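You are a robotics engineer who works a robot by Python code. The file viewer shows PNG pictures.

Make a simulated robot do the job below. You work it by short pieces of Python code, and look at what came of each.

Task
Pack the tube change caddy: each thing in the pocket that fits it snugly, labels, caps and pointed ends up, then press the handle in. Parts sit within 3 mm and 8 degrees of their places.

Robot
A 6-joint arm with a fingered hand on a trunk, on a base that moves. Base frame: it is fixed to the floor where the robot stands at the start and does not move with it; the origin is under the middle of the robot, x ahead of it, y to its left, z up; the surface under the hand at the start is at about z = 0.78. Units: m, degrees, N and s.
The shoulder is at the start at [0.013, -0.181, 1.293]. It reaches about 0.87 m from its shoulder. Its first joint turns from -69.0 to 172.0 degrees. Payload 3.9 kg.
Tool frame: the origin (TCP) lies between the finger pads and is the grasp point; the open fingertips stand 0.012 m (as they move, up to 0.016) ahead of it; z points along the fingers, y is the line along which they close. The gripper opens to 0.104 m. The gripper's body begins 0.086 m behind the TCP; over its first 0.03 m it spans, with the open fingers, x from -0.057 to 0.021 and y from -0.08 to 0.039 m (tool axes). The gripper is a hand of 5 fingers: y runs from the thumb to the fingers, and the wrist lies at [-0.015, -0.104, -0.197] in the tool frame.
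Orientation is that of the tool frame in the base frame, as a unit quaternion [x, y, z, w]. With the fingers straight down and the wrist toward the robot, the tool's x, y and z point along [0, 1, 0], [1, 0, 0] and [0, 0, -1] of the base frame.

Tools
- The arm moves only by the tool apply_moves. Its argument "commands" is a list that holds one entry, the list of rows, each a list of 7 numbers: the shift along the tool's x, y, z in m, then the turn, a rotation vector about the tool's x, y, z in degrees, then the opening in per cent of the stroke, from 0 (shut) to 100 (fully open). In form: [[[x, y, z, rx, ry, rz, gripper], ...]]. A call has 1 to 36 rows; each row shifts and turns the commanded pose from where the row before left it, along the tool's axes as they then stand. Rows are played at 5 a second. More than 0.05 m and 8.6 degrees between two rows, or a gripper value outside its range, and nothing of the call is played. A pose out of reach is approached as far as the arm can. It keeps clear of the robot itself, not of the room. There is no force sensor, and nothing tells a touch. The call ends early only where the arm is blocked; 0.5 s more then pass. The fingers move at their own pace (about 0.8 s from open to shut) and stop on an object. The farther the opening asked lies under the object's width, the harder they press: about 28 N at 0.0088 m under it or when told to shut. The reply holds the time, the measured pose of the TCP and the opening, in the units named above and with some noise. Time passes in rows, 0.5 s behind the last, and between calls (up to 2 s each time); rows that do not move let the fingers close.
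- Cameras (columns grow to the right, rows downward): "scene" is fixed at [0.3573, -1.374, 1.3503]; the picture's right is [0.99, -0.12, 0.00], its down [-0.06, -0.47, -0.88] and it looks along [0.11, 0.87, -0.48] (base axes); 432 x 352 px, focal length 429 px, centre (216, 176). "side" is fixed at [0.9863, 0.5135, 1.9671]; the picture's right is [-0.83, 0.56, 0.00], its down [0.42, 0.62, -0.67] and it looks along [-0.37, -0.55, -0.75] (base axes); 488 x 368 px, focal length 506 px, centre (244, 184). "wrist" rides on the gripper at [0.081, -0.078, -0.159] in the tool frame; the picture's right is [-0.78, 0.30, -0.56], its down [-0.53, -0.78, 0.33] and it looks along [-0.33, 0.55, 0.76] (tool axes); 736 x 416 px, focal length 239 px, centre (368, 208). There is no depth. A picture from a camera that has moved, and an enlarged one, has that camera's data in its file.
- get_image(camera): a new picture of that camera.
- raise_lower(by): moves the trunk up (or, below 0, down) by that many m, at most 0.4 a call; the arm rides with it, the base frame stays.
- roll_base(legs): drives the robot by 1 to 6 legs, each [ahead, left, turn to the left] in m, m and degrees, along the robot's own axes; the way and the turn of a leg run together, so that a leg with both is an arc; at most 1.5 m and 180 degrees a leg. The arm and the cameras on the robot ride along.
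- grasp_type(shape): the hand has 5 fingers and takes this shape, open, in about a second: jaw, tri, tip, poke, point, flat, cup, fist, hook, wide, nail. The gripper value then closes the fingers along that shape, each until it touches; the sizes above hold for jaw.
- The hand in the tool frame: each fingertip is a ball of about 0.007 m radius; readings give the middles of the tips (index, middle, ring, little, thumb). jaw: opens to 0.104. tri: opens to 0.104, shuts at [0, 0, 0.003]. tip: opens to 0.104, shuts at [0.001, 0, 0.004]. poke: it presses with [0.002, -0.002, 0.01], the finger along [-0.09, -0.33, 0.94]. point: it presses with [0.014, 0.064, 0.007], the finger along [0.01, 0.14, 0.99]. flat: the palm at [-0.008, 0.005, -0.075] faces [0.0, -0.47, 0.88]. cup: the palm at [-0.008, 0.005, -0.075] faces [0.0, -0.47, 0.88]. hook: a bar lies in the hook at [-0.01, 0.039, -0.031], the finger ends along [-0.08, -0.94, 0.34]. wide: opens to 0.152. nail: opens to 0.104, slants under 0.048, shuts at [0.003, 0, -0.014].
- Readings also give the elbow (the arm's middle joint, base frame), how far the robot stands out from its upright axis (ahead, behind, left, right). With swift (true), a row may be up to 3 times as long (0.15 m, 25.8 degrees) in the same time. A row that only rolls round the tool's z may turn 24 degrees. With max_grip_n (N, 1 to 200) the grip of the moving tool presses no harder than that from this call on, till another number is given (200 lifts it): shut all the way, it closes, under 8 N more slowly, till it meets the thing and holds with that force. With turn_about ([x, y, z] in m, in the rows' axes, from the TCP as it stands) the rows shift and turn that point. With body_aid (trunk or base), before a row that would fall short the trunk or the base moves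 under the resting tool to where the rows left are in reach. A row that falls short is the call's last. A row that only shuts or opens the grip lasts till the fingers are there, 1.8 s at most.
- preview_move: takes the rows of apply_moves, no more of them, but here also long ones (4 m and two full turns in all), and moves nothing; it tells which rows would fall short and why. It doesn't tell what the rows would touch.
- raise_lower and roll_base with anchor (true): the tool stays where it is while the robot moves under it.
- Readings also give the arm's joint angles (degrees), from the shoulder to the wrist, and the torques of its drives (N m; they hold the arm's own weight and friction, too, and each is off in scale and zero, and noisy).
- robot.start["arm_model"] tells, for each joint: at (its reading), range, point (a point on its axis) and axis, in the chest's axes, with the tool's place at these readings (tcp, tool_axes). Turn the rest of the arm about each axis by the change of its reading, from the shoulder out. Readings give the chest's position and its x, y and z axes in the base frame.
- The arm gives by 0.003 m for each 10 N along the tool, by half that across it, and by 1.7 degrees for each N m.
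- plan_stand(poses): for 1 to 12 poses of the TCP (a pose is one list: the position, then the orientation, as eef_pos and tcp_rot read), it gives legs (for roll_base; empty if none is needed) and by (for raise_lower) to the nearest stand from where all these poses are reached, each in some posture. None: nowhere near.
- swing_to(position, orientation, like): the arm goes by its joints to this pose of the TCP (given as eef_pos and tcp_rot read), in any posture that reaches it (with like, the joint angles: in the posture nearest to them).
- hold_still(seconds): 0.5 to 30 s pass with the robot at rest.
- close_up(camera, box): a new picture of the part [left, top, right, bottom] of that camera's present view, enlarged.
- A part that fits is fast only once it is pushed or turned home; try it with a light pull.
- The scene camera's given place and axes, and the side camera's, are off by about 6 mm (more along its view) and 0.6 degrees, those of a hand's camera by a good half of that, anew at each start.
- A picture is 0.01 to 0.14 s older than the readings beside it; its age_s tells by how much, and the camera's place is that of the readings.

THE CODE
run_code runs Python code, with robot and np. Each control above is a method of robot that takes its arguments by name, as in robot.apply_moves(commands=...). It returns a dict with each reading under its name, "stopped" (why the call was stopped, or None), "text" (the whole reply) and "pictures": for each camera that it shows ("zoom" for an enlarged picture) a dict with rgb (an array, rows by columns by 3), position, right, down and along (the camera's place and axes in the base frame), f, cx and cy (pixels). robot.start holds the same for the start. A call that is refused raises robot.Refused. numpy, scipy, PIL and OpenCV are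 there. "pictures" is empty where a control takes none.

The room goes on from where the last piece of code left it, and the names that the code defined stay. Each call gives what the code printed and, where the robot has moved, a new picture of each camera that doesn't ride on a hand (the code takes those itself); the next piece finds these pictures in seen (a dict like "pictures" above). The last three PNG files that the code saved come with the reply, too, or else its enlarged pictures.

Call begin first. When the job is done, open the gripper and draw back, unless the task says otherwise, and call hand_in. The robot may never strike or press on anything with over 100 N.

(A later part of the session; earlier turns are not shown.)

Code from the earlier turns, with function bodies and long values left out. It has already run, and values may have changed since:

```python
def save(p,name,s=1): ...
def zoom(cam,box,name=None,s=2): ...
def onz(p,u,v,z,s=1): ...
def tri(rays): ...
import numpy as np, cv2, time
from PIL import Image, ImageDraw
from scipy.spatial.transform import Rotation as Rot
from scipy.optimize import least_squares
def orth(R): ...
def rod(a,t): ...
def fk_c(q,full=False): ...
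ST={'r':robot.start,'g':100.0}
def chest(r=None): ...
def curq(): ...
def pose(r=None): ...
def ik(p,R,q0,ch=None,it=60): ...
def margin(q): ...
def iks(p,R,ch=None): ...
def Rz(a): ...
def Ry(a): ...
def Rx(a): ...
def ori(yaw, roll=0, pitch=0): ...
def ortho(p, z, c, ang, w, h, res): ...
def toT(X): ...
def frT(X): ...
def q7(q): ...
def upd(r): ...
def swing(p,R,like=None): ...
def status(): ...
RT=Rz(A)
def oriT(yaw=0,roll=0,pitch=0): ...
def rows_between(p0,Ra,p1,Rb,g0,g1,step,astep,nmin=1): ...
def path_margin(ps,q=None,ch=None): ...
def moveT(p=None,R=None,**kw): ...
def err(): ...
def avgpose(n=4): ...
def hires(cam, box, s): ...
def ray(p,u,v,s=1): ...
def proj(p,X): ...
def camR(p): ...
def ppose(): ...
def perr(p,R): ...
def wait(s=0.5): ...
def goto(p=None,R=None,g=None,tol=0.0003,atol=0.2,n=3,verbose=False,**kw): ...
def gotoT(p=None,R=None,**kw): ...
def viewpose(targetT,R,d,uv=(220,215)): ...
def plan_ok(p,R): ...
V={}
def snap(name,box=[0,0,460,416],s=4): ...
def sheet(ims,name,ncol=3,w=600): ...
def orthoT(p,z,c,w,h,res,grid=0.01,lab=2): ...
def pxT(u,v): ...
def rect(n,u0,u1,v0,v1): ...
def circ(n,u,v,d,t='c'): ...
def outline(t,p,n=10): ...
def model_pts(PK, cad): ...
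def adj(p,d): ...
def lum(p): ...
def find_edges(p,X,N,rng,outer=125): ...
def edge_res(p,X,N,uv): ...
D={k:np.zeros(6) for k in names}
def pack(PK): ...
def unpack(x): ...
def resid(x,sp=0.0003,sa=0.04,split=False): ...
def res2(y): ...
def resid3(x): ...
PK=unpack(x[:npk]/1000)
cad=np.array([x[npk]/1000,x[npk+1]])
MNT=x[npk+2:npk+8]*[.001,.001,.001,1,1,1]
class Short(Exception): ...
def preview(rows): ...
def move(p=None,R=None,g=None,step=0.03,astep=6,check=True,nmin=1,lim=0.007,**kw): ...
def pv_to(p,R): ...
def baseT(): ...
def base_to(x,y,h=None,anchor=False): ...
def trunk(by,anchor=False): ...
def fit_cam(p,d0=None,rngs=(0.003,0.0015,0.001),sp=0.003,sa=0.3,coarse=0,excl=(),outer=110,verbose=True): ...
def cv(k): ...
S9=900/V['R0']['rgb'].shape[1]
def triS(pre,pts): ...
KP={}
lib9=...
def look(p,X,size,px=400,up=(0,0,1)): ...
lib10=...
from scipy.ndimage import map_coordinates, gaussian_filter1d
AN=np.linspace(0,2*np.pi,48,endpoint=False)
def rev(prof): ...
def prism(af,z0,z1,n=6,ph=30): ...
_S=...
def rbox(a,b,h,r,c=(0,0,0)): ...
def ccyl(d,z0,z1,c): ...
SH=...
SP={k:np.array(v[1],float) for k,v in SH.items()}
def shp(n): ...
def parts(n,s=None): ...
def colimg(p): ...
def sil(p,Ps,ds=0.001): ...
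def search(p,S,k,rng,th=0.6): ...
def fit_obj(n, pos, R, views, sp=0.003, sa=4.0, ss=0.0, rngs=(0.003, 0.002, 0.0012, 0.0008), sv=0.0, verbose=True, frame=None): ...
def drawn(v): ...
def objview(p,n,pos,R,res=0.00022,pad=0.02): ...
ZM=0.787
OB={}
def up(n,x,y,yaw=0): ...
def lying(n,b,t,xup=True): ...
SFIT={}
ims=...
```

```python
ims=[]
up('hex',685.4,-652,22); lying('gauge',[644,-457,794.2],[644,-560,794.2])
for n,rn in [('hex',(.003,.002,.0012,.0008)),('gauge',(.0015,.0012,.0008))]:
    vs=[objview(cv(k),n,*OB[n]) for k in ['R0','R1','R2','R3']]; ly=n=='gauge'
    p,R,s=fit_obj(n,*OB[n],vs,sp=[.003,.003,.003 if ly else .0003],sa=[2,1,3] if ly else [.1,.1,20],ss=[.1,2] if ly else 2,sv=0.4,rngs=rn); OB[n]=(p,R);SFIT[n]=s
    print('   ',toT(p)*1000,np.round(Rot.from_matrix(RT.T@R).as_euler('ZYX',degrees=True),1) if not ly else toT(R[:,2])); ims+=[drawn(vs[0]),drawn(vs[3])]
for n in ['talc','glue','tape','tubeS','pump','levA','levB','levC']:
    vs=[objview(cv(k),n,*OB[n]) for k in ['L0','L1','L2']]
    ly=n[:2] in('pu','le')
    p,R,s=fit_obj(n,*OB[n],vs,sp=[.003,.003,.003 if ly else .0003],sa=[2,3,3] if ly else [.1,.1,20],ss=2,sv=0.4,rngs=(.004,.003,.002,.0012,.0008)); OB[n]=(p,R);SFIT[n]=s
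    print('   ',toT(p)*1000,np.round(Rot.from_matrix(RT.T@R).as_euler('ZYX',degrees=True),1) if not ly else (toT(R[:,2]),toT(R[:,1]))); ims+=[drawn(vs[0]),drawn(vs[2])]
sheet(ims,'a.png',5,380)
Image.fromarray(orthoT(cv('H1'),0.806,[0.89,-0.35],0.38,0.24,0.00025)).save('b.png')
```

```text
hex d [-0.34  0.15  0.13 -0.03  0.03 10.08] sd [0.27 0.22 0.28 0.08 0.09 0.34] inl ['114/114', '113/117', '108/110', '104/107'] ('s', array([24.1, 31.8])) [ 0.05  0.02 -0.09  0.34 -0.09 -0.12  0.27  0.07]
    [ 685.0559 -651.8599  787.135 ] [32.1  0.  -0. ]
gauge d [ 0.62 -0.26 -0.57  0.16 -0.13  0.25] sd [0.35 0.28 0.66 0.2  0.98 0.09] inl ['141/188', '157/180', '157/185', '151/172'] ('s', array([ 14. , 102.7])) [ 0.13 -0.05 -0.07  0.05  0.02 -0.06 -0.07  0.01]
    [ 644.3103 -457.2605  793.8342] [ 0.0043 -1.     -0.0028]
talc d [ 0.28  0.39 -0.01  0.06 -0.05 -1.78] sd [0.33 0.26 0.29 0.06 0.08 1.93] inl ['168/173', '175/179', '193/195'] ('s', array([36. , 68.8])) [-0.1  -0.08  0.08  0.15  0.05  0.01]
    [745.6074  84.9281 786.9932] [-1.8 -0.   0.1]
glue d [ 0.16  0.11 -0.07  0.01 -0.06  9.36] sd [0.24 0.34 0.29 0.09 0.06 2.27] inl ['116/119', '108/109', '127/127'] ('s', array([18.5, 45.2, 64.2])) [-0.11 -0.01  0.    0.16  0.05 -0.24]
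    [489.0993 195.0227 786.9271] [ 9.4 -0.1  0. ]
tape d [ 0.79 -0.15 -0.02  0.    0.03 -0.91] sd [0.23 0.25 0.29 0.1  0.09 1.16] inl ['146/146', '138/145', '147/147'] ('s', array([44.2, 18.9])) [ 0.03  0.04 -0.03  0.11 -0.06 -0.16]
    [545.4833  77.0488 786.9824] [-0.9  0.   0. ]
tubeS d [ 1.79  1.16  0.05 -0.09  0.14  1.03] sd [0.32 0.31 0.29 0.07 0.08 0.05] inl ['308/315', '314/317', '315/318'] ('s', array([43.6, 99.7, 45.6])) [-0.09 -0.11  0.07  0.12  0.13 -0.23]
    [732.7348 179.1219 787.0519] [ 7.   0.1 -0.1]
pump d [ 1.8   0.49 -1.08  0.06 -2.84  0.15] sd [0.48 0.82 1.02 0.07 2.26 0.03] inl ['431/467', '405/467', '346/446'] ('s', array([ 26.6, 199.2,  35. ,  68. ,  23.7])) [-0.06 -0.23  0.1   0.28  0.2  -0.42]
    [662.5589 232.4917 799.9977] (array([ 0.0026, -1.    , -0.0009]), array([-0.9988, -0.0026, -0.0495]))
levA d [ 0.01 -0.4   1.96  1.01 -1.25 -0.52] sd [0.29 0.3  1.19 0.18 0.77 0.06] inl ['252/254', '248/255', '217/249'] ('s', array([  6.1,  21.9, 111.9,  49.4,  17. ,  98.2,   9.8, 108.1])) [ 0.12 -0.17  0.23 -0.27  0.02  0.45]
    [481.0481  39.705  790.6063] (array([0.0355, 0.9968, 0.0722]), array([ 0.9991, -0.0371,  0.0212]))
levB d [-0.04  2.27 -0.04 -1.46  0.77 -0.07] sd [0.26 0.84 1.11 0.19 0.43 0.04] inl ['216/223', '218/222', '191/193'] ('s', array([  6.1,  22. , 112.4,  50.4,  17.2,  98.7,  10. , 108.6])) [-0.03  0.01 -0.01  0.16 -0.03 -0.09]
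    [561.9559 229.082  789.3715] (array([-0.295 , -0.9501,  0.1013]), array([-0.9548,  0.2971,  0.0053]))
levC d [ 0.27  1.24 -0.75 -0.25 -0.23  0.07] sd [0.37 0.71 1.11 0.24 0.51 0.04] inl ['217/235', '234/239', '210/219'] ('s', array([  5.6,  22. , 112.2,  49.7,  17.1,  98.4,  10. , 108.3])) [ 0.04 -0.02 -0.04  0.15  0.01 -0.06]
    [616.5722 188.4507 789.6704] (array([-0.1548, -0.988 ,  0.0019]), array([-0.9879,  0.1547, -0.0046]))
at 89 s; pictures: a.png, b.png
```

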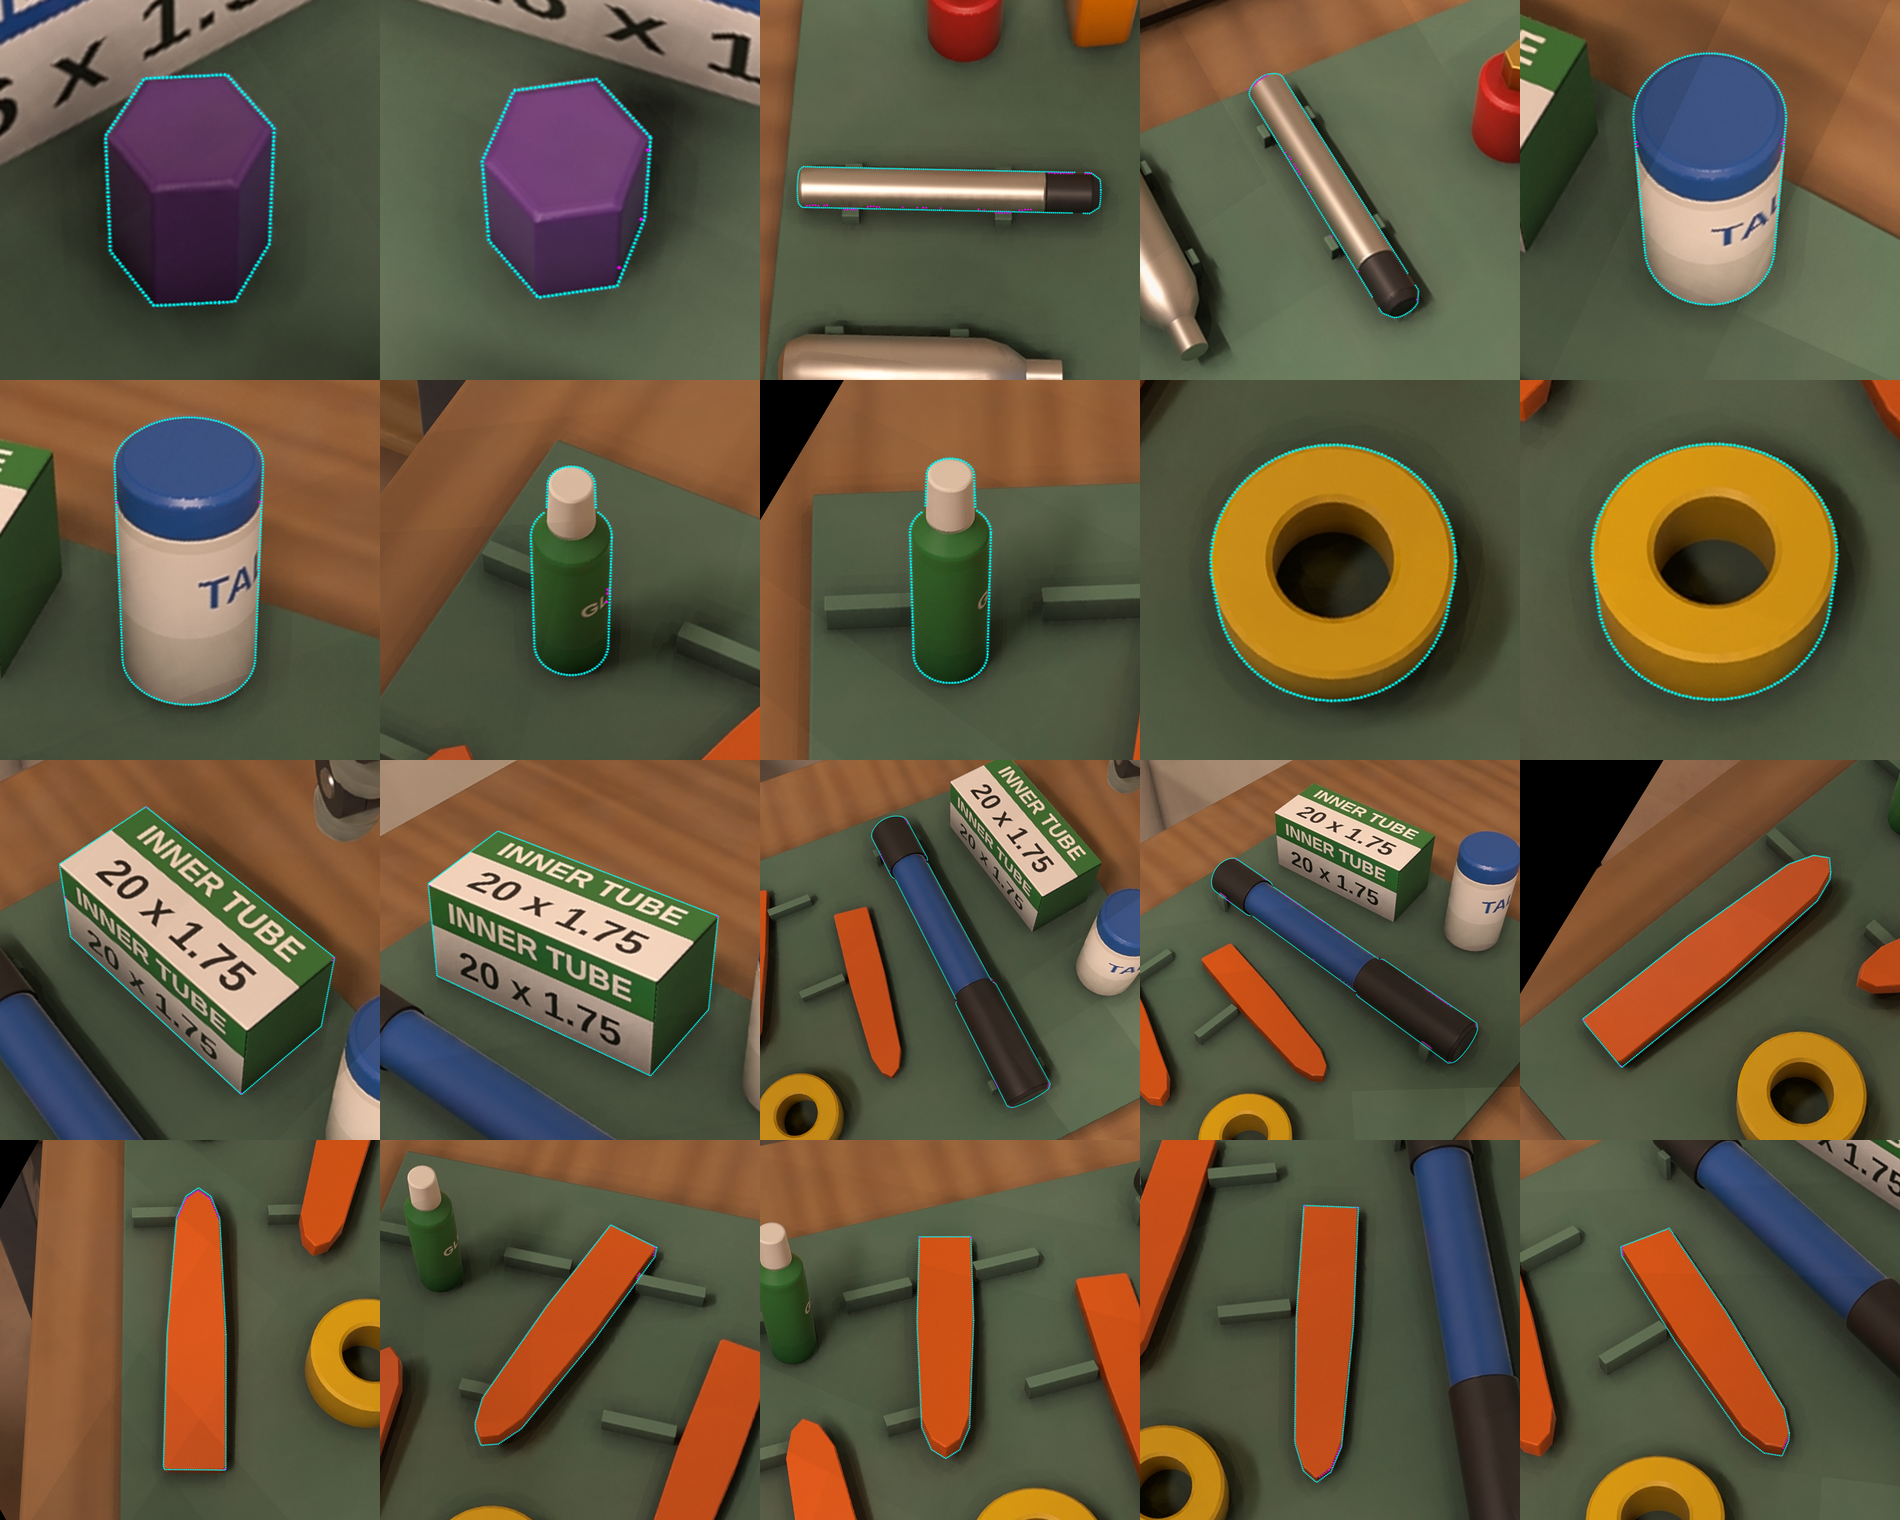

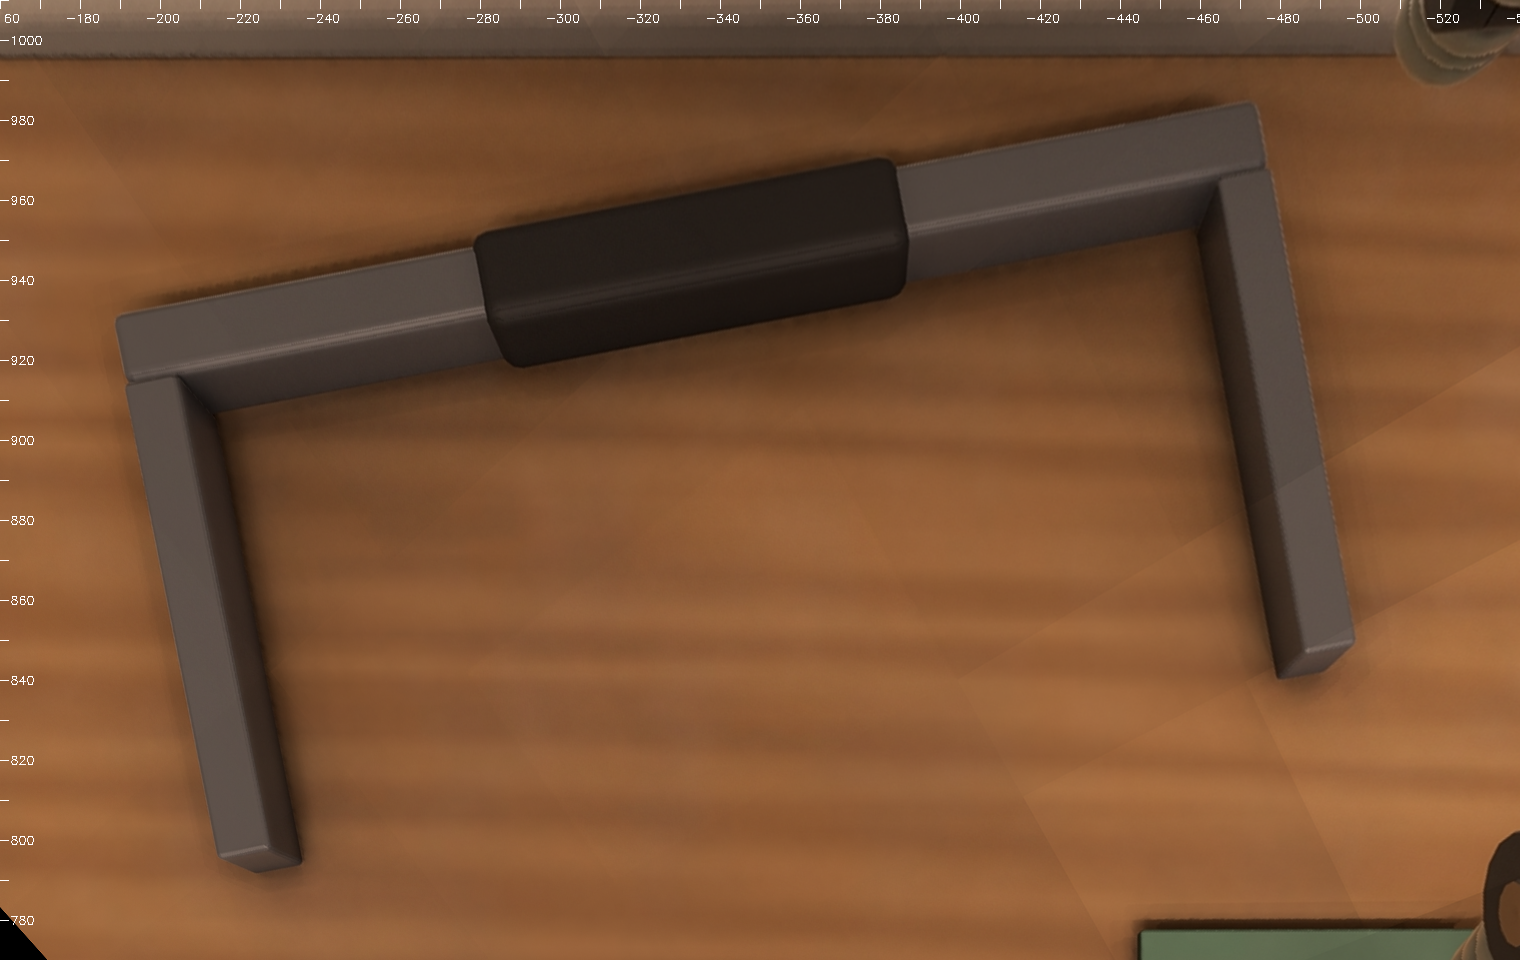

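```python
for n in ['infl','oil','hex','multi','patch','talc','tape']: SP[n]=SFIT[n].round(1)
SP['infl']=np.array([28,31.5,44.]);SP['oil']=np.array([31.7,22,57.5,80]);SP['multi']=np.array([19.6,39.7,72]);SP['hex']=np.array([24.1,32]);SP['patch']=np.array([34,54,25.7])
SP['tubeL']=np.array([50,125,55.]);SP['tubeS']=np.array([44,100,46.]);SP['glue']=np.array([18.2,45.2,64.2]);SP['tape']=np.array([44.1,19]);SP['pump']=np.array([26.2,200,35,68,23.5])
SP['co']=np.array([22,87.8,5.6,8.3,63.6,76.5]);SP['gauge']=np.array([14,103.]);SP['lev']=np.array([6,22,112.2,50,17.1,98.4,10,108.4])
SP['handle']=np.array([20,12.5,121,293,16,24,106,21.])
lying('handle',[824,-357,792],[824+98.2,-357+18.7,793])
vs=[objview(cv(k),'handle',*OB['handle'],res=0.0003) for k in ['H0','H1','H2']]
p,R,s=fit_obj('handle',*OB['handle'],vs,sp=.003,sa=2,ss=2,sv=0.5,rngs=(.004,.003,.002,.0012,.0008)); OB['handle']=(p,R);SFIT['handle']=s
print(toT(p),RT.T@R)
sheet([drawn(v) for v in vs],'a.png',3,620)
# pocket depths: the depth at which the floor outline shows the darkest step
DEP={}
for n,k in PK.items():
    P,NN=outline(k['t'],k['p'],12); ds=np.arange(0.004,0.04,0.00025); sc=np.zeros(len(ds))
    for vn in ['c0','c1','c3','c4','c5','c6']:
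        v=cv(vn); L=lum(v)
        top=(np.c_[P,np.zeros(len(P))]@Rz(cad[1]).T+np.r_[k['p'][:2],cad[0]])@RT.T; N3=np.c_[NN,np.zeros(len(P))]@RT.T
        poly=cv2.convexHull(proj(v,top).astype(np.float32)); face=((v['position']-top)*N3).sum(1)<-0.02
        if face.sum()==0: continue
        I=[];ins=[]
        for d in ds:
            u=proj(v,top[face]-[0,0,d]); I.append(map_coordinates(L,[u[:,1],u[:,0]],order=1)); ins.append([cv2.pointPolygonTest(poly,(float(a),float(b)),True)>1.5 for a,b in u])
        G=-np.gradient(np.log(np.array(I)+5),axis=0)*np.array(ins); sc+=G.sum(1)
    DEP[n]=ds[sc.argmax()]; print(n,round(DEP[n]*1000,1),round(sc.max(),1))
```

```text
handle d [-0.78 -0.17  0.08  0.17 -0.39 -0.06] sd [0.21 0.16 0.12 0.02 0.03 0.01] inl ['781/914', '1054/1123', '1161/1201'] ('s', array([ 21.1,  13.9, 121.8, 293.3,  17.3,  24.2, 107.6,  23.1])) [-1.03 -0.09  0.36  0.54  0.9   0.26]
[ 0.8232 -0.3571  0.7914] [[-0.0166  0.186   0.9824]
 [-0.0047 -0.9825  0.186 ]
 [ 0.9999 -0.0016  0.0172]]
tubeL 27.5 23.4
tubeS 27.5 15.4
tape 9.3 14.8
sockL 26.0 1.3
pump 12.3 33.1
sockR 25.8 3.0
co1 27.8 16.3
co2 27.8 20.0
co3 27.8 17.4
infl 16.3 15.4
gauge 28.3 10.9
glue 24.3 8.6
talc 27.8 8.2
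lev1 27.5 8.0
lev2 27.5 10.2
lev3 27.8 11.1
patch 12.5 18.7
multi 28.0 8.4
hex 18.5 21.1
oil 28.0 8.0
at 89 s; pictures: a.png
```

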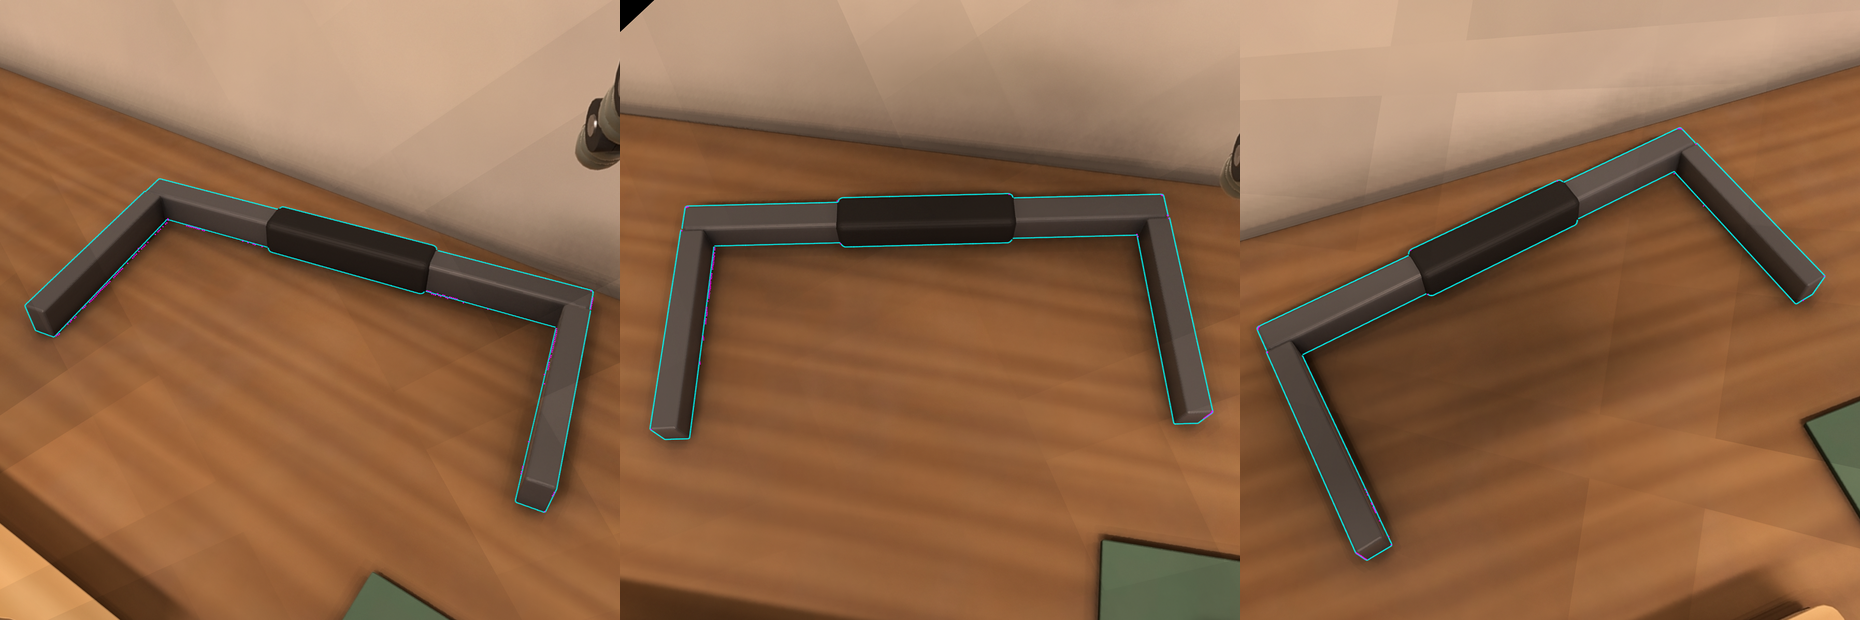

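```python
SP['handle']=SFIT['handle'].round(1)
def cvf(p):
    cam='scene' if abs(p['position'][1]+1.374)<0.05 else 'side'; return adj(p,D[cam+'C'])
def fixview(cam,X,size,s=6):
    base=cvf(robot.start['pictures'][cam]); uv=proj(base,X)[0]; W,H={'scene':(432,352),'side':(488,368)}[cam]
    dist=np.linalg.norm(base['position']-X); r=size/2*base['f']/dist*1.15
    if 2*r<=H/s+1:
        l=np.clip(uv[0]-W/s/2,0,W-W/s);t=np.clip(uv[1]-H/s/2,0,H-H/s)
        return cvf(robot.close_up(camera=cam,box=[float(l),float(t),float(l+W/s),float(t+H/s)])['pictures']['zoom'])
    return cvf(hires(cam,[max(0,uv[0]-r),max(0,uv[1]-r),min(W,uv[0]+r),min(H,uv[1]+r)],s))
def grip(g,n=1,**kw):
    ST['g']=float(g); return upd(robot.apply_moves(commands=[[[0,0,0,0,0,0,float(g)]]*n],**kw))
def shape(s):
    r=upd(robot.grasp_type(shape=s)); ST['g']=100.; ST['shape']=s; return r
moveT([0.70,-0.48,0.93],oriT(0))
TIPS={};ims=[]
for sh in ['jaw','tri','tip','nail']:
    shape(sh); TIPS[sh]=[]
    for g in [100,70,55,45,35,25,15,0]:
        r=grip(g); wait(0.5); r=ST['r']; TIPS[sh].append((g,r['gripper_width'],np.array(r['fingertips'])))
        if g in(100,45,25,0): print(sh,g,r['gripper_width'],(np.array(r['fingertips'])*1000).round().astype(int).tolist())
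        if g==25:
            p,R=pose(); c=p+R@[-0.01,-0.01,-0.05]
            ims+=[look(fixview('scene',c,0.17,4),c,0.17,450)['rgb'],look(fixview('side',c,0.17,4),c,0.17,450)['rgb']]
            w=robot.close_up(camera='wrist',box=[240,130,540,370])['pictures']['zoom']; ims.append(look(w,p+R@[0,0,-0.02],0.14,450,up=-R[:,2])['rgb'])
grip(100)
sheet(ims,'a.png',3,450)
```

```text
jaw 100 0.1037 [[6, 57, 3], [-11, 59, 4], [-28, 60, 0], [-43, 57, -19], [0, -59, 2]]
jaw 45 0.0462 [[6, 31, 4], [-11, 29, 3], [-27, 31, 0], [-42, 32, -12], [0, -30, 3]]
jaw 25 0.0264 [[6, 20, 3], [-11, 20, 2], [-27, 21, 0], [-42, 23, -12], [0, -21, 3]]
jaw 0 0.0 [[6, 4, 4], [-11, 6, 4], [-28, 3, 0], [-43, 6, -13], [-2, 4, 0]]
tri 100 0.0954 [[8, 58, 3], [-9, 59, 4], [-25, -7, -56], [-37, -8, -62], [-1, -60, 1]]
tri 45 0.0461 [[9, 30, 4], [-8, 30, 4], [-25, -7, -56], [-36, -8, -60], [0, -31, 4]]
tri 25 0.0258 [[9, 20, 4], [-9, 20, 4], [-26, -7, -55], [-37, -8, -62], [0, -21, 2]]
tri 0 0.0002 [[10, 4, 4], [-10, 1, 3], [-24, -7, -61], [-36, -8, -68], [0, 2, 2]]
tip 100 0.0985 [[1, 57, 2], [-9, -4, -47], [-25, -7, -56], [-37, -9, -61], [0, -60, 1]]
tip 45 0.0459 [[0, 30, 4], [-8, -4, -48], [-25, -7, -54], [-37, -8, -61], [0, -31, 3]]
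tip 25 0.024 [[0, 21, 4], [-8, -4, -48], [-25, -6, -56], [-36, -8, -62], [0, -21, 3]]
tip 0 0.0001 [[2, 5, 4], [-8, -3, -52], [-25, -7, -60], [-36, -6, -66], [0, -6, 4]]
nail 100 0.0983 [[0, 58, 4], [-8, -4, -47], [-25, -7, -56], [-37, -8, -62], [0, -60, 2]]
nail 45 0.0451 [[2, 30, -14], [-9, -3, -47], [-25, -7, -54], [-36, -8, -63], [1, -31, -14]]
nail 25 0.0249 [[3, 20, -14], [-9, -3, -47], [-26, -6, -56], [-36, -8, -62], [2, -20, -15]]
nail 0 0.0001 [[5, 3, -13], [-9, -4, -50], [-26, -7, -57], [-36, -8, -64], [2, -6, -15]]
at 149 s; pictures: scene, side, a.png
```

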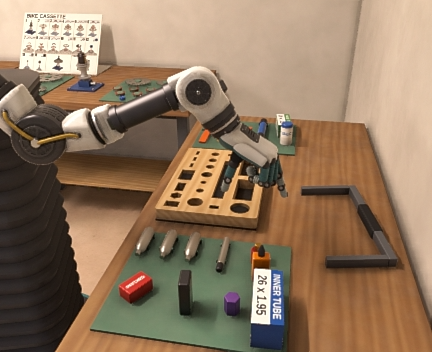

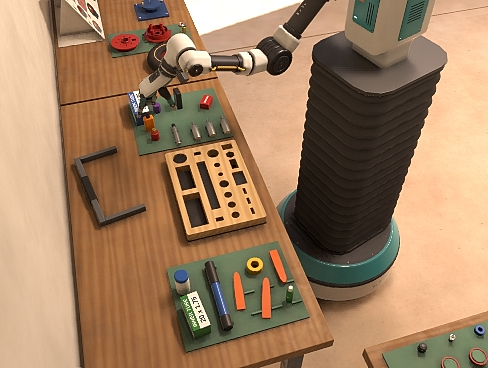

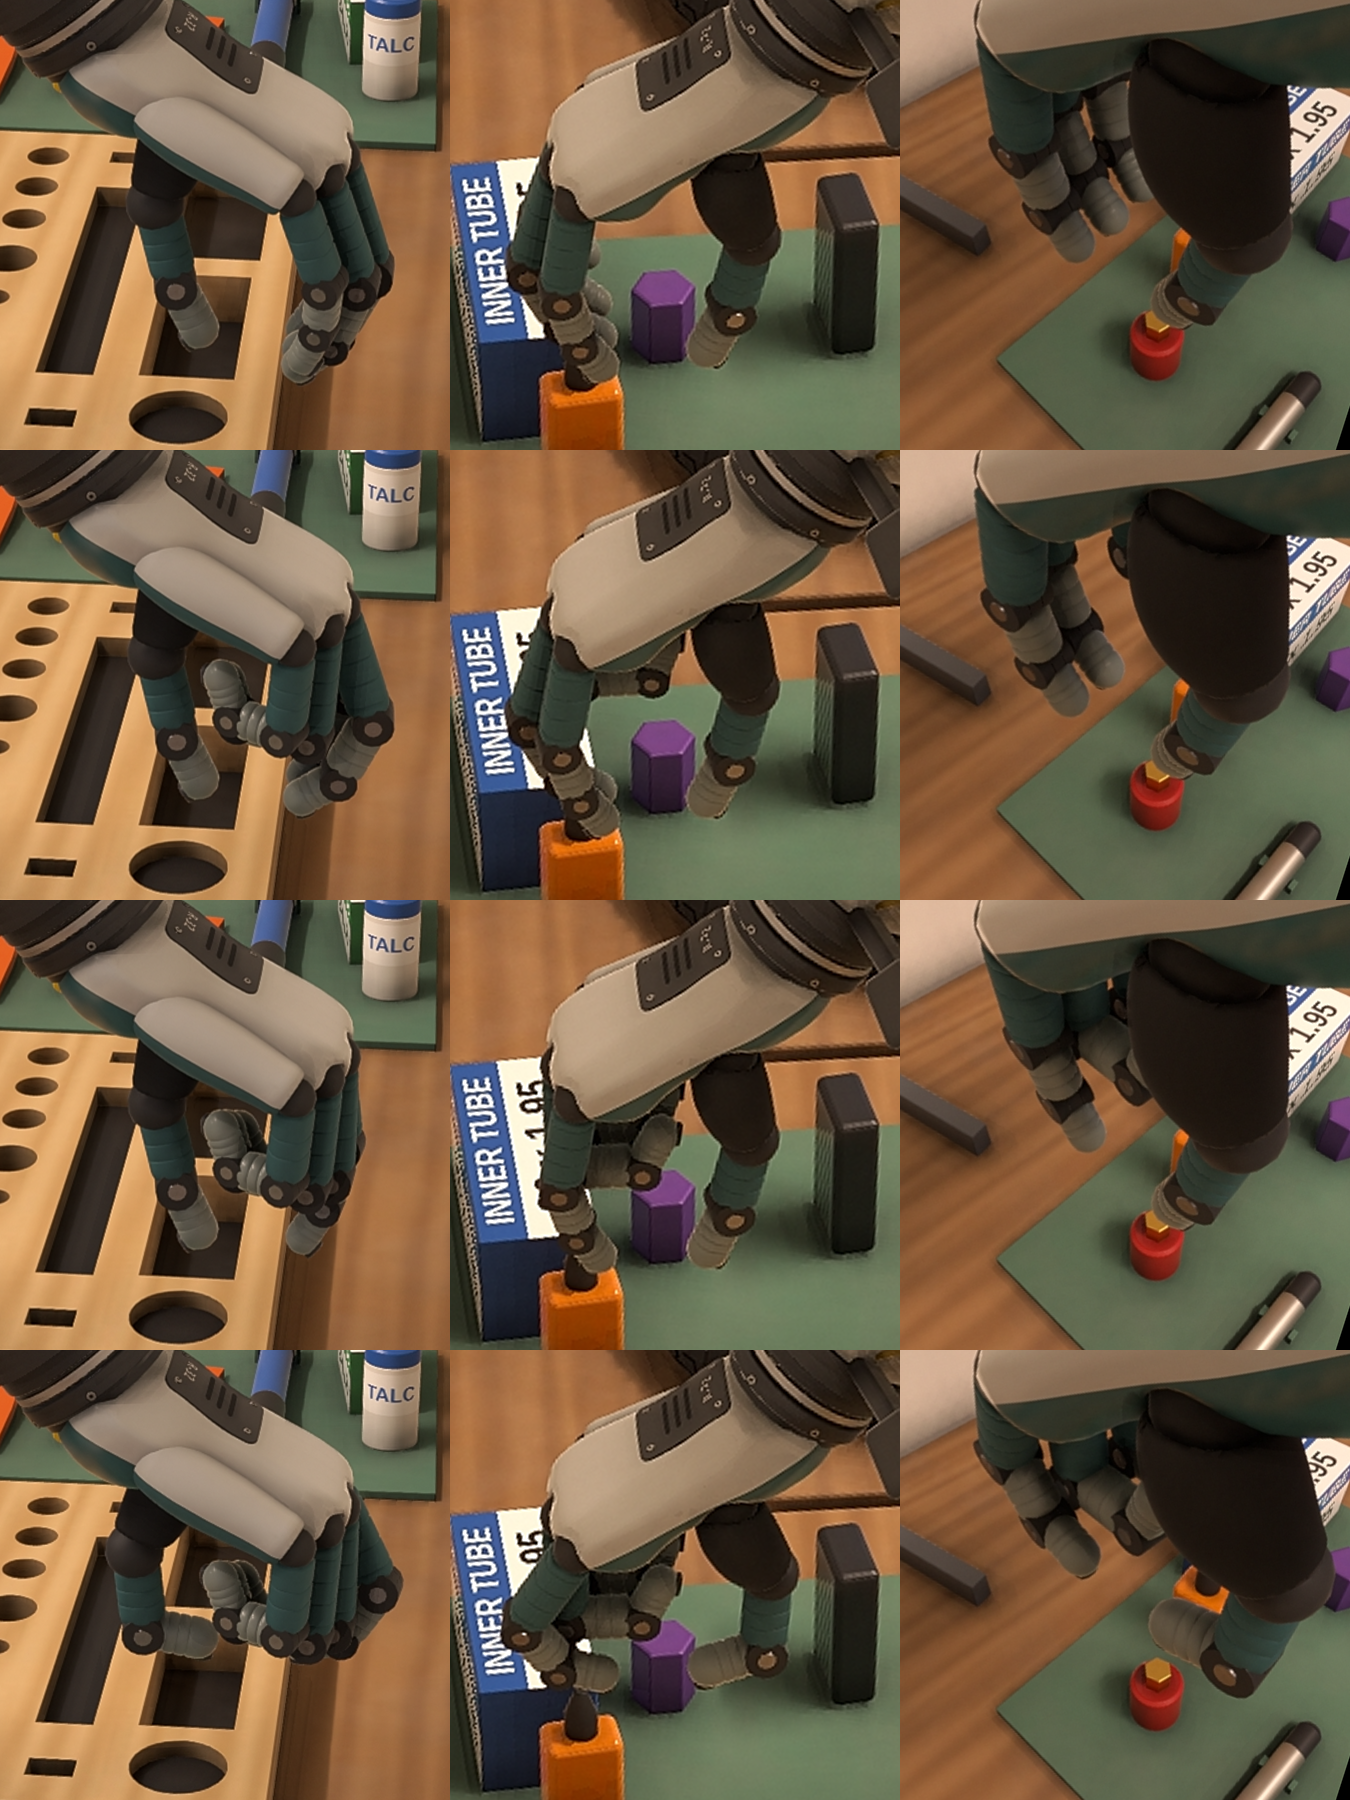

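```python
lib11=r'''
def tips_at(sh,w):
    T=TIPS[sh]; ws=np.array([t[0] for t in T][::-1])*0.00104; P=np.array([t[2] for t in T][::-1])
    return np.array([[np.interp(w,ws,P[:,i,j]) for j in range(3)] for i in range(5)])
KN=np.array([[0.014,0.024,-0.067],[-0.008,0.027,-0.065],[-0.030,0.024,-0.067],[-0.049,0.012,-0.068]])
def elbow2(a,b,l1,l2,side):
    d=b-a; L=np.linalg.norm(d); u=d/L; x=np.clip((l1*l1-l2*l2+L*L)/(2*L),-l1,l1); h=np.sqrt(max(l1*l1-x*x,0))
    n=np.cross(u,[1.,0,0]); n=n/np.linalg.norm(n)*side
    return a+u*x+n*h
def seg(a,b,r0,r1,ds=0.005):
    n=max(2,int(np.ceil(np.linalg.norm(b-a)/ds))+1); t=np.linspace(0,1,n)[:,None]
    return np.c_[a+(b-a)*t,r0+(r1-r0)*t]
def hand_model(sh,w,tips=None):
    T=tips_at(sh,w) if tips is None else np.array(tips); S=[];lab=[]
    def add(x,l): S.append(x); lab.extend([l]*len(x))
    for i in range(4):
        curled=T[i,2]<-0.035; l2=0.033 if curled else (0.041 if T[i,1]<0.04 else 0.043)
        P=elbow2(KN[i],T[i],0.045,l2,1); Dp=elbow2(P,T[i],0.025,0.019,1)
        add(seg(KN[i],P,0.010,0.009),'f%d'%i);add(seg(P,Dp,0.009,0.0085),'f%d'%i);add(seg(Dp,T[i],0.008,0.007),'t%d'%i)
    TB=np.array([0.006,-0.036,-0.085]); t=T[4]
    M=np.array([0.003,-0.036+0.45*(t[1]+0.021),-0.047]); I=elbow2(M,t,0.032,0.020,-1)
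    add(seg(TB,M,0.016,0.012),'f4');add(seg(M,I,0.011,0.010),'f4');add(seg(I,t,0.009,0.0075),'t4')
    for x in [0.009,-0.008,-0.026,-0.044]:
        add(seg(np.array([x,0.014,-0.074]),np.array([x*0.7-0.005,-0.055,-0.113]),0.014,0.02,0.01),'palm')
    add(seg(np.array([-0.015,-0.06,-0.125]),np.array([-0.015,-0.085,-0.165]),0.038,0.04,0.015),'wrist')
    add(seg(np.array([-0.015,-0.095,-0.18]),np.array([-0.015,-0.104,-0.197]),0.047,0.05,0.015),'wrist')
    add(seg(np.array([0.085,-0.085,-0.168]),np.array([0.02,-0.09,-0.165]),0.025,0.012,0.015),'cam')
    return np.vstack(S),np.array(lab)
def draw_hand(v,p,R,S):
    im=np.ascontiguousarray(v['rgb']).copy(); X=S[:,:3]@R.T+p; uv=proj(v,X); m=np.zeros(im.shape[:2],np.uint8)
    for u,x,r in zip(uv,X,S[:,3]): cv2.circle(m,(int(round(u[0])),int(round(u[1]))),int(round(r*v['f']/np.linalg.norm(x-v['position']))),255,-1)
    im[cv2.Canny(m,50,150)>0]=(0,255,255)
    for u in uv: cv2.circle(im,(int(round(u[0])),int(round(u[1]))),1,(255,0,255),-1)
    return im
'''
exec(lib11)
ims=[];HV=[]
for sh,g in [('tri',55),('tip',28)]:
    shape(sh);grip(g);wait(.5);p,R=ppose();c=p+R@[-0.01,-0.03,-0.07]
    S,lab=hand_model(sh,g*0.00104)
    for cam in ['scene','side']:
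        v=look(fixview(cam,c,0.24,5),c,0.24,800);HV.append((v,p,R,sh,g));ims.append(draw_hand(v,p,R,S))
sheet(ims,'a.png',2,800)
```

```text
at 157 s; pictures: scene, side, a.png
```

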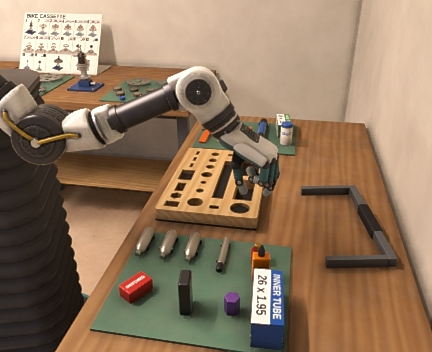

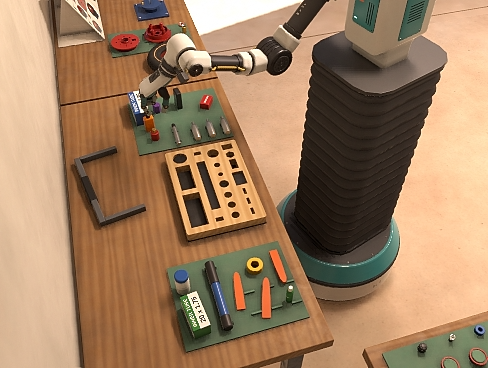

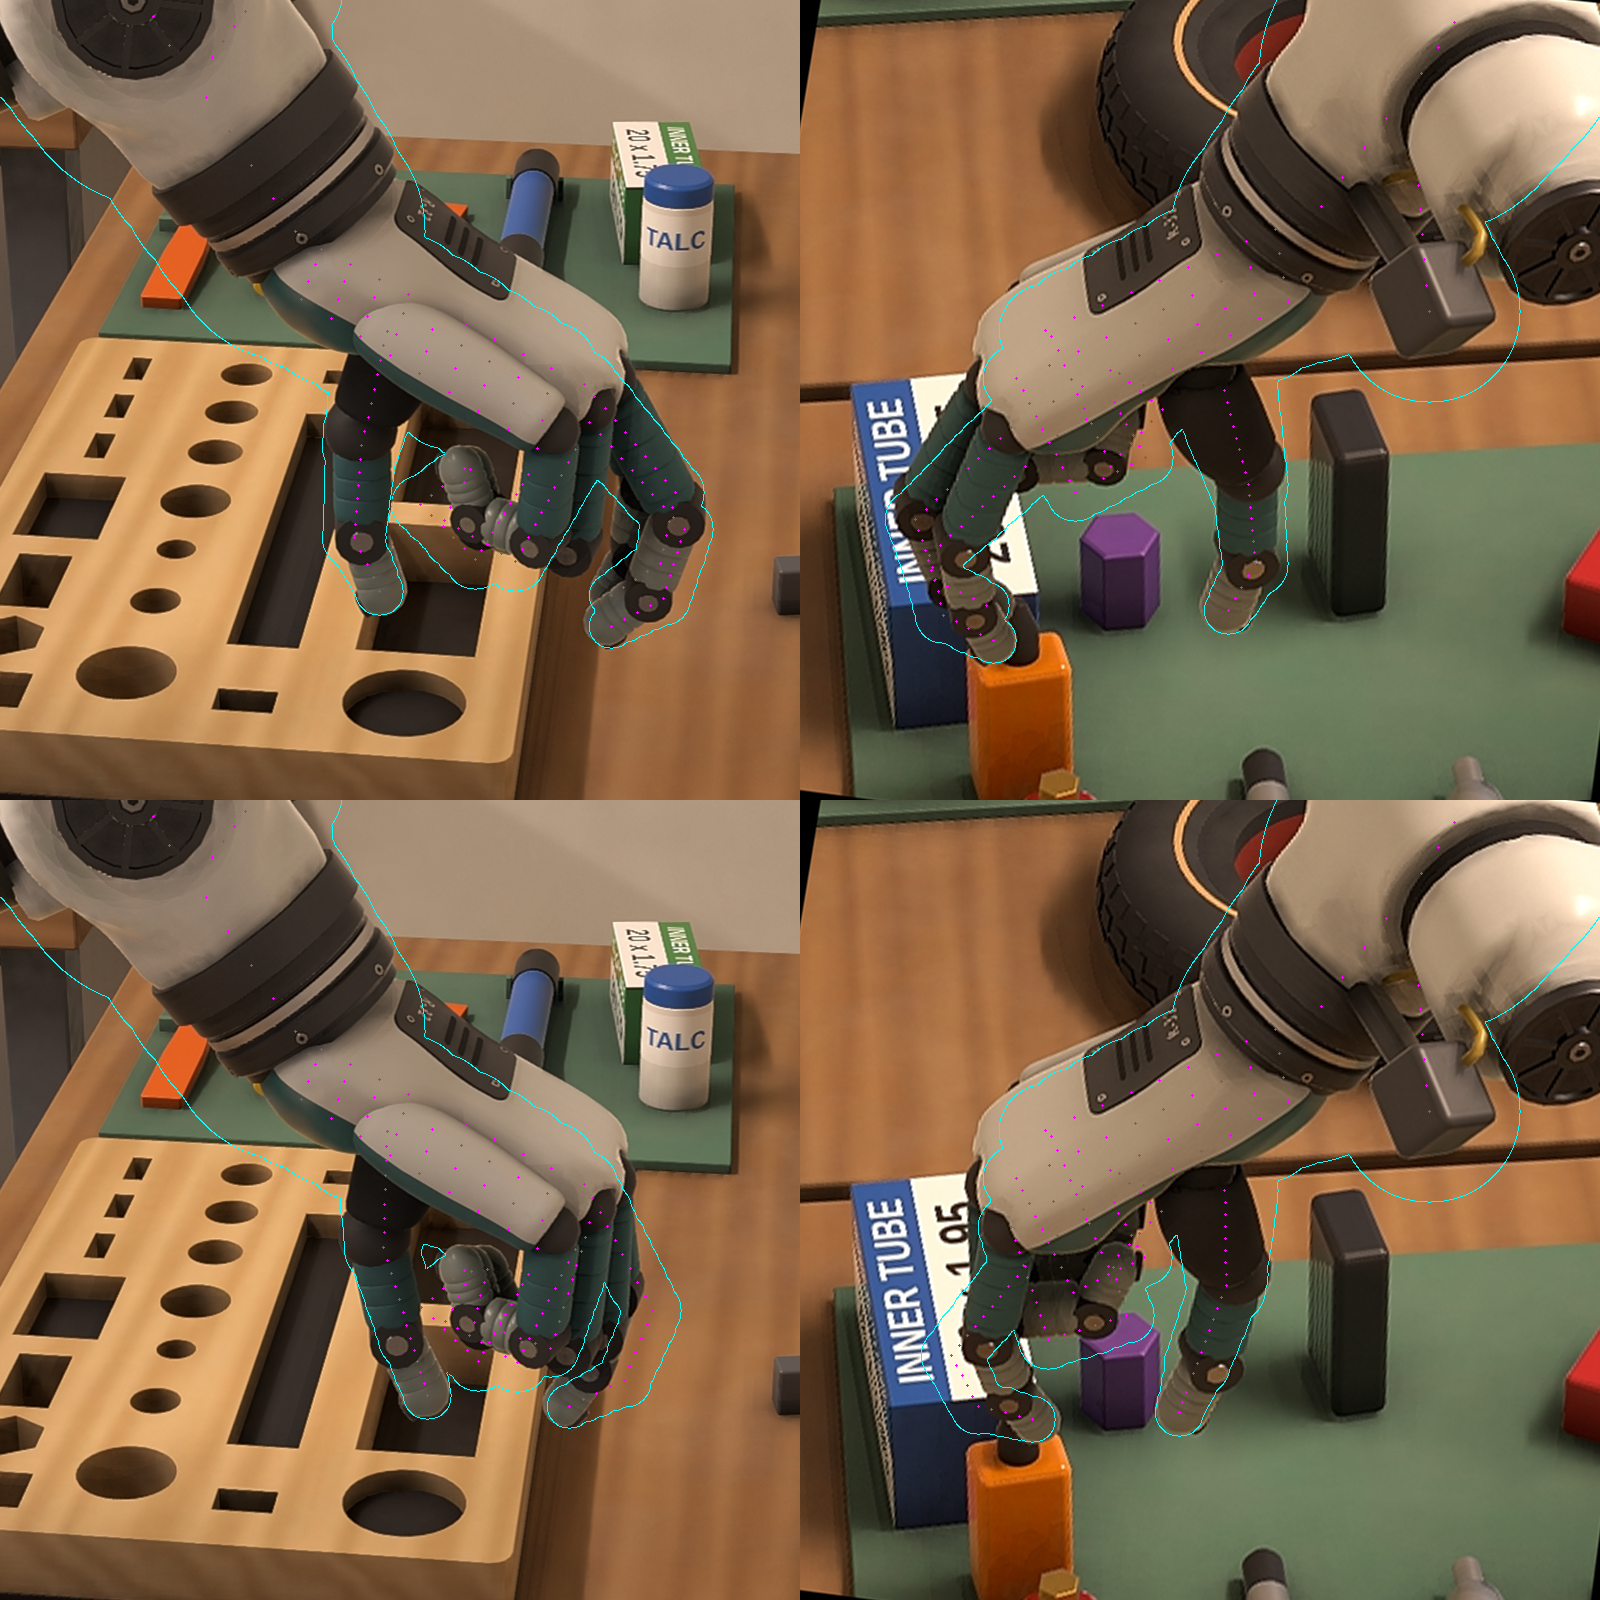

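```python
KN=np.array([[0.014,0.022,-0.077],[-0.008,0.026,-0.074],[-0.030,0.022,-0.075],[-0.049,0.014,-0.076]])
lib12=r'''
from scipy.spatial import ConvexHull
def hand_model(sh,w,tips=None):
    T=tips_at(sh,w) if tips is None else np.array(tips); S=[];lab=[]
    def add(x,l): S.append(x); lab.extend([l]*len(x))
    for i in range(4):
        curled=T[i,2]<-0.035; l2=0.032 if curled else 0.0425
        if curled: P=KN[i]+[0.002*i,0.002,0.0445]; Dp=np.array([T[i,0]-0.001,-0.001+0.5*(T[i,1]+0.004),T[i,2]+0.017])
        else: P=elbow2(KN[i],T[i],0.045,l2,1); Dp=elbow2(P,T[i],0.025,0.0185,1)
        add(seg(KN[i],P,0.010,0.009),'f%d'%i);add(seg(P,Dp,0.009,0.0085),'f%d'%i);add(seg(Dp,T[i],0.008,0.007),'t%d'%i)
    TB=np.array([0.006,-0.036,-0.085]); t=T[4]
    M=np.array([0.003,-0.039+0.35*(t[1]+0.021),-0.047]); I=elbow2(M,t,0.032,0.0205,-1)
    add(seg(TB,M,0.016,0.012),'f4');add(seg(M,I,0.0105,0.009),'f4');add(seg(I,t,0.0085,0.0075),'t4')
    for x in [0.009,-0.008,-0.026,-0.044]:
        add(seg(np.array([x,0.014,-0.081]),np.array([x*0.7-0.005,-0.055,-0.118]),0.014,0.019,0.01),'palm')
    add(seg(np.array([-0.015,-0.052,-0.135]),np.array([-0.015,-0.085,-0.172]),0.038,0.04,0.015),'wrist')
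    add(seg(np.array([-0.015,-0.095,-0.185]),np.array([-0.015,-0.104,-0.197]),0.047,0.05,0.015),'wrist')
    add(seg(np.array([0.085,-0.083,-0.166]),np.array([0.02,-0.09,-0.165]),0.022,0.012,0.015),'cam')
    return np.vstack(S),np.array(lab)
_H={}
def hulls(n):
    k=(shp(n),tuple(SP[shp(n)]))
    if k not in _H: _H[k]=[np.unique(ConvexHull(P).equations.round(5),axis=0) for P in parts(n)]
    return _H[k]
def sd_obj(n,X,pose_=None):
    p,R=pose_ or OB[n]; L=(X-p)@R
    return np.min([(L@E[:,:3].T+E[:,3]).max(1) for E in hulls(n)],0)
def sd_box(XT,lo,hi):
    c=(np.array(lo)+hi)/2;h=(np.array(hi)-lo)/2; q=np.abs(XT-c)-h
    return np.linalg.norm(np.maximum(q,0),axis=1)+np.minimum(q.max(1),0)
FIX={'caddy':([0.465,-0.404,0.78],[0.704,-0.060,0.8163]),'table':([0.418,-1.8,0.70],[1.02,0.33,0.782]),'matL':([0.455,0.008,0.78],[0.778,0.254,0.787]),'matR':([0.457,-0.73,0.78],[0.778,-0.45,0.787]),'wall':([1.025,-2,0],[1.2,1,3])}
for k,(x,y) in enumerate([(0.475,0.204),(0.53,0.204),(0.585,0.204),(0.475,0.142),(0.53,0.142),(0.585,0.142)]): FIX['rail%d'%k]=([x-0.015,y-0.003,0.78],[x+0.015,y+0.003,0.793])
def clear(p,R,sh,w,skip=(),obs=None,top=3,S=None):
    if S is None: S,lab=hand_model(sh,w)
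    else: S,lab=S
    X=S[:,:3]@R.T+p; XT=X@RT; out=[]
    for k,(lo,hi) in FIX.items():
        if k in skip: continue
        d=sd_box(XT,lo,hi)-S[:,3]; i=d.argmin(); out.append((round(float(d[i])*1000,1),k,str(lab[i])))
    for n,po in (obs or OB).items():
        if n in skip or np.linalg.norm(po[0]-p)>0.4: continue
        d=sd_obj(n,X,po)-S[:,3]; i=d.argmin(); out.append((round(float(d[i])*1000,1),n,str(lab[i])))
    return sorted(out)[:top]
def goal(n,pk=None,flip=0):
    pk=pk or n; c=PK[pk]['p']; R=RT@Rz(cad[1]+flip)
    if n=='pump':
        R=R@np.array([[0,-1,0],[0,0,-1],[1,0,0.]]); return frT([c[0],c[1],cad[0]-DEP[pk]+0.0131])-R[:,2]*0.1,R
    return frT([c[0],c[1],cad[0]-DEP[pk]]),R
'''
exec(lib12)
sheet([draw_hand(v,p,R,hand_model(sh,g*0.00104)[0]) for v,p,R,sh,g in HV],'a.png',2,700)
Image.fromarray(orthoT(cv('L0'),0.793,[0.56,0.14],0.26,0.24,0.00025)).save('b.png')
```

```text
at 157 s; pictures: a.png, b.png
```

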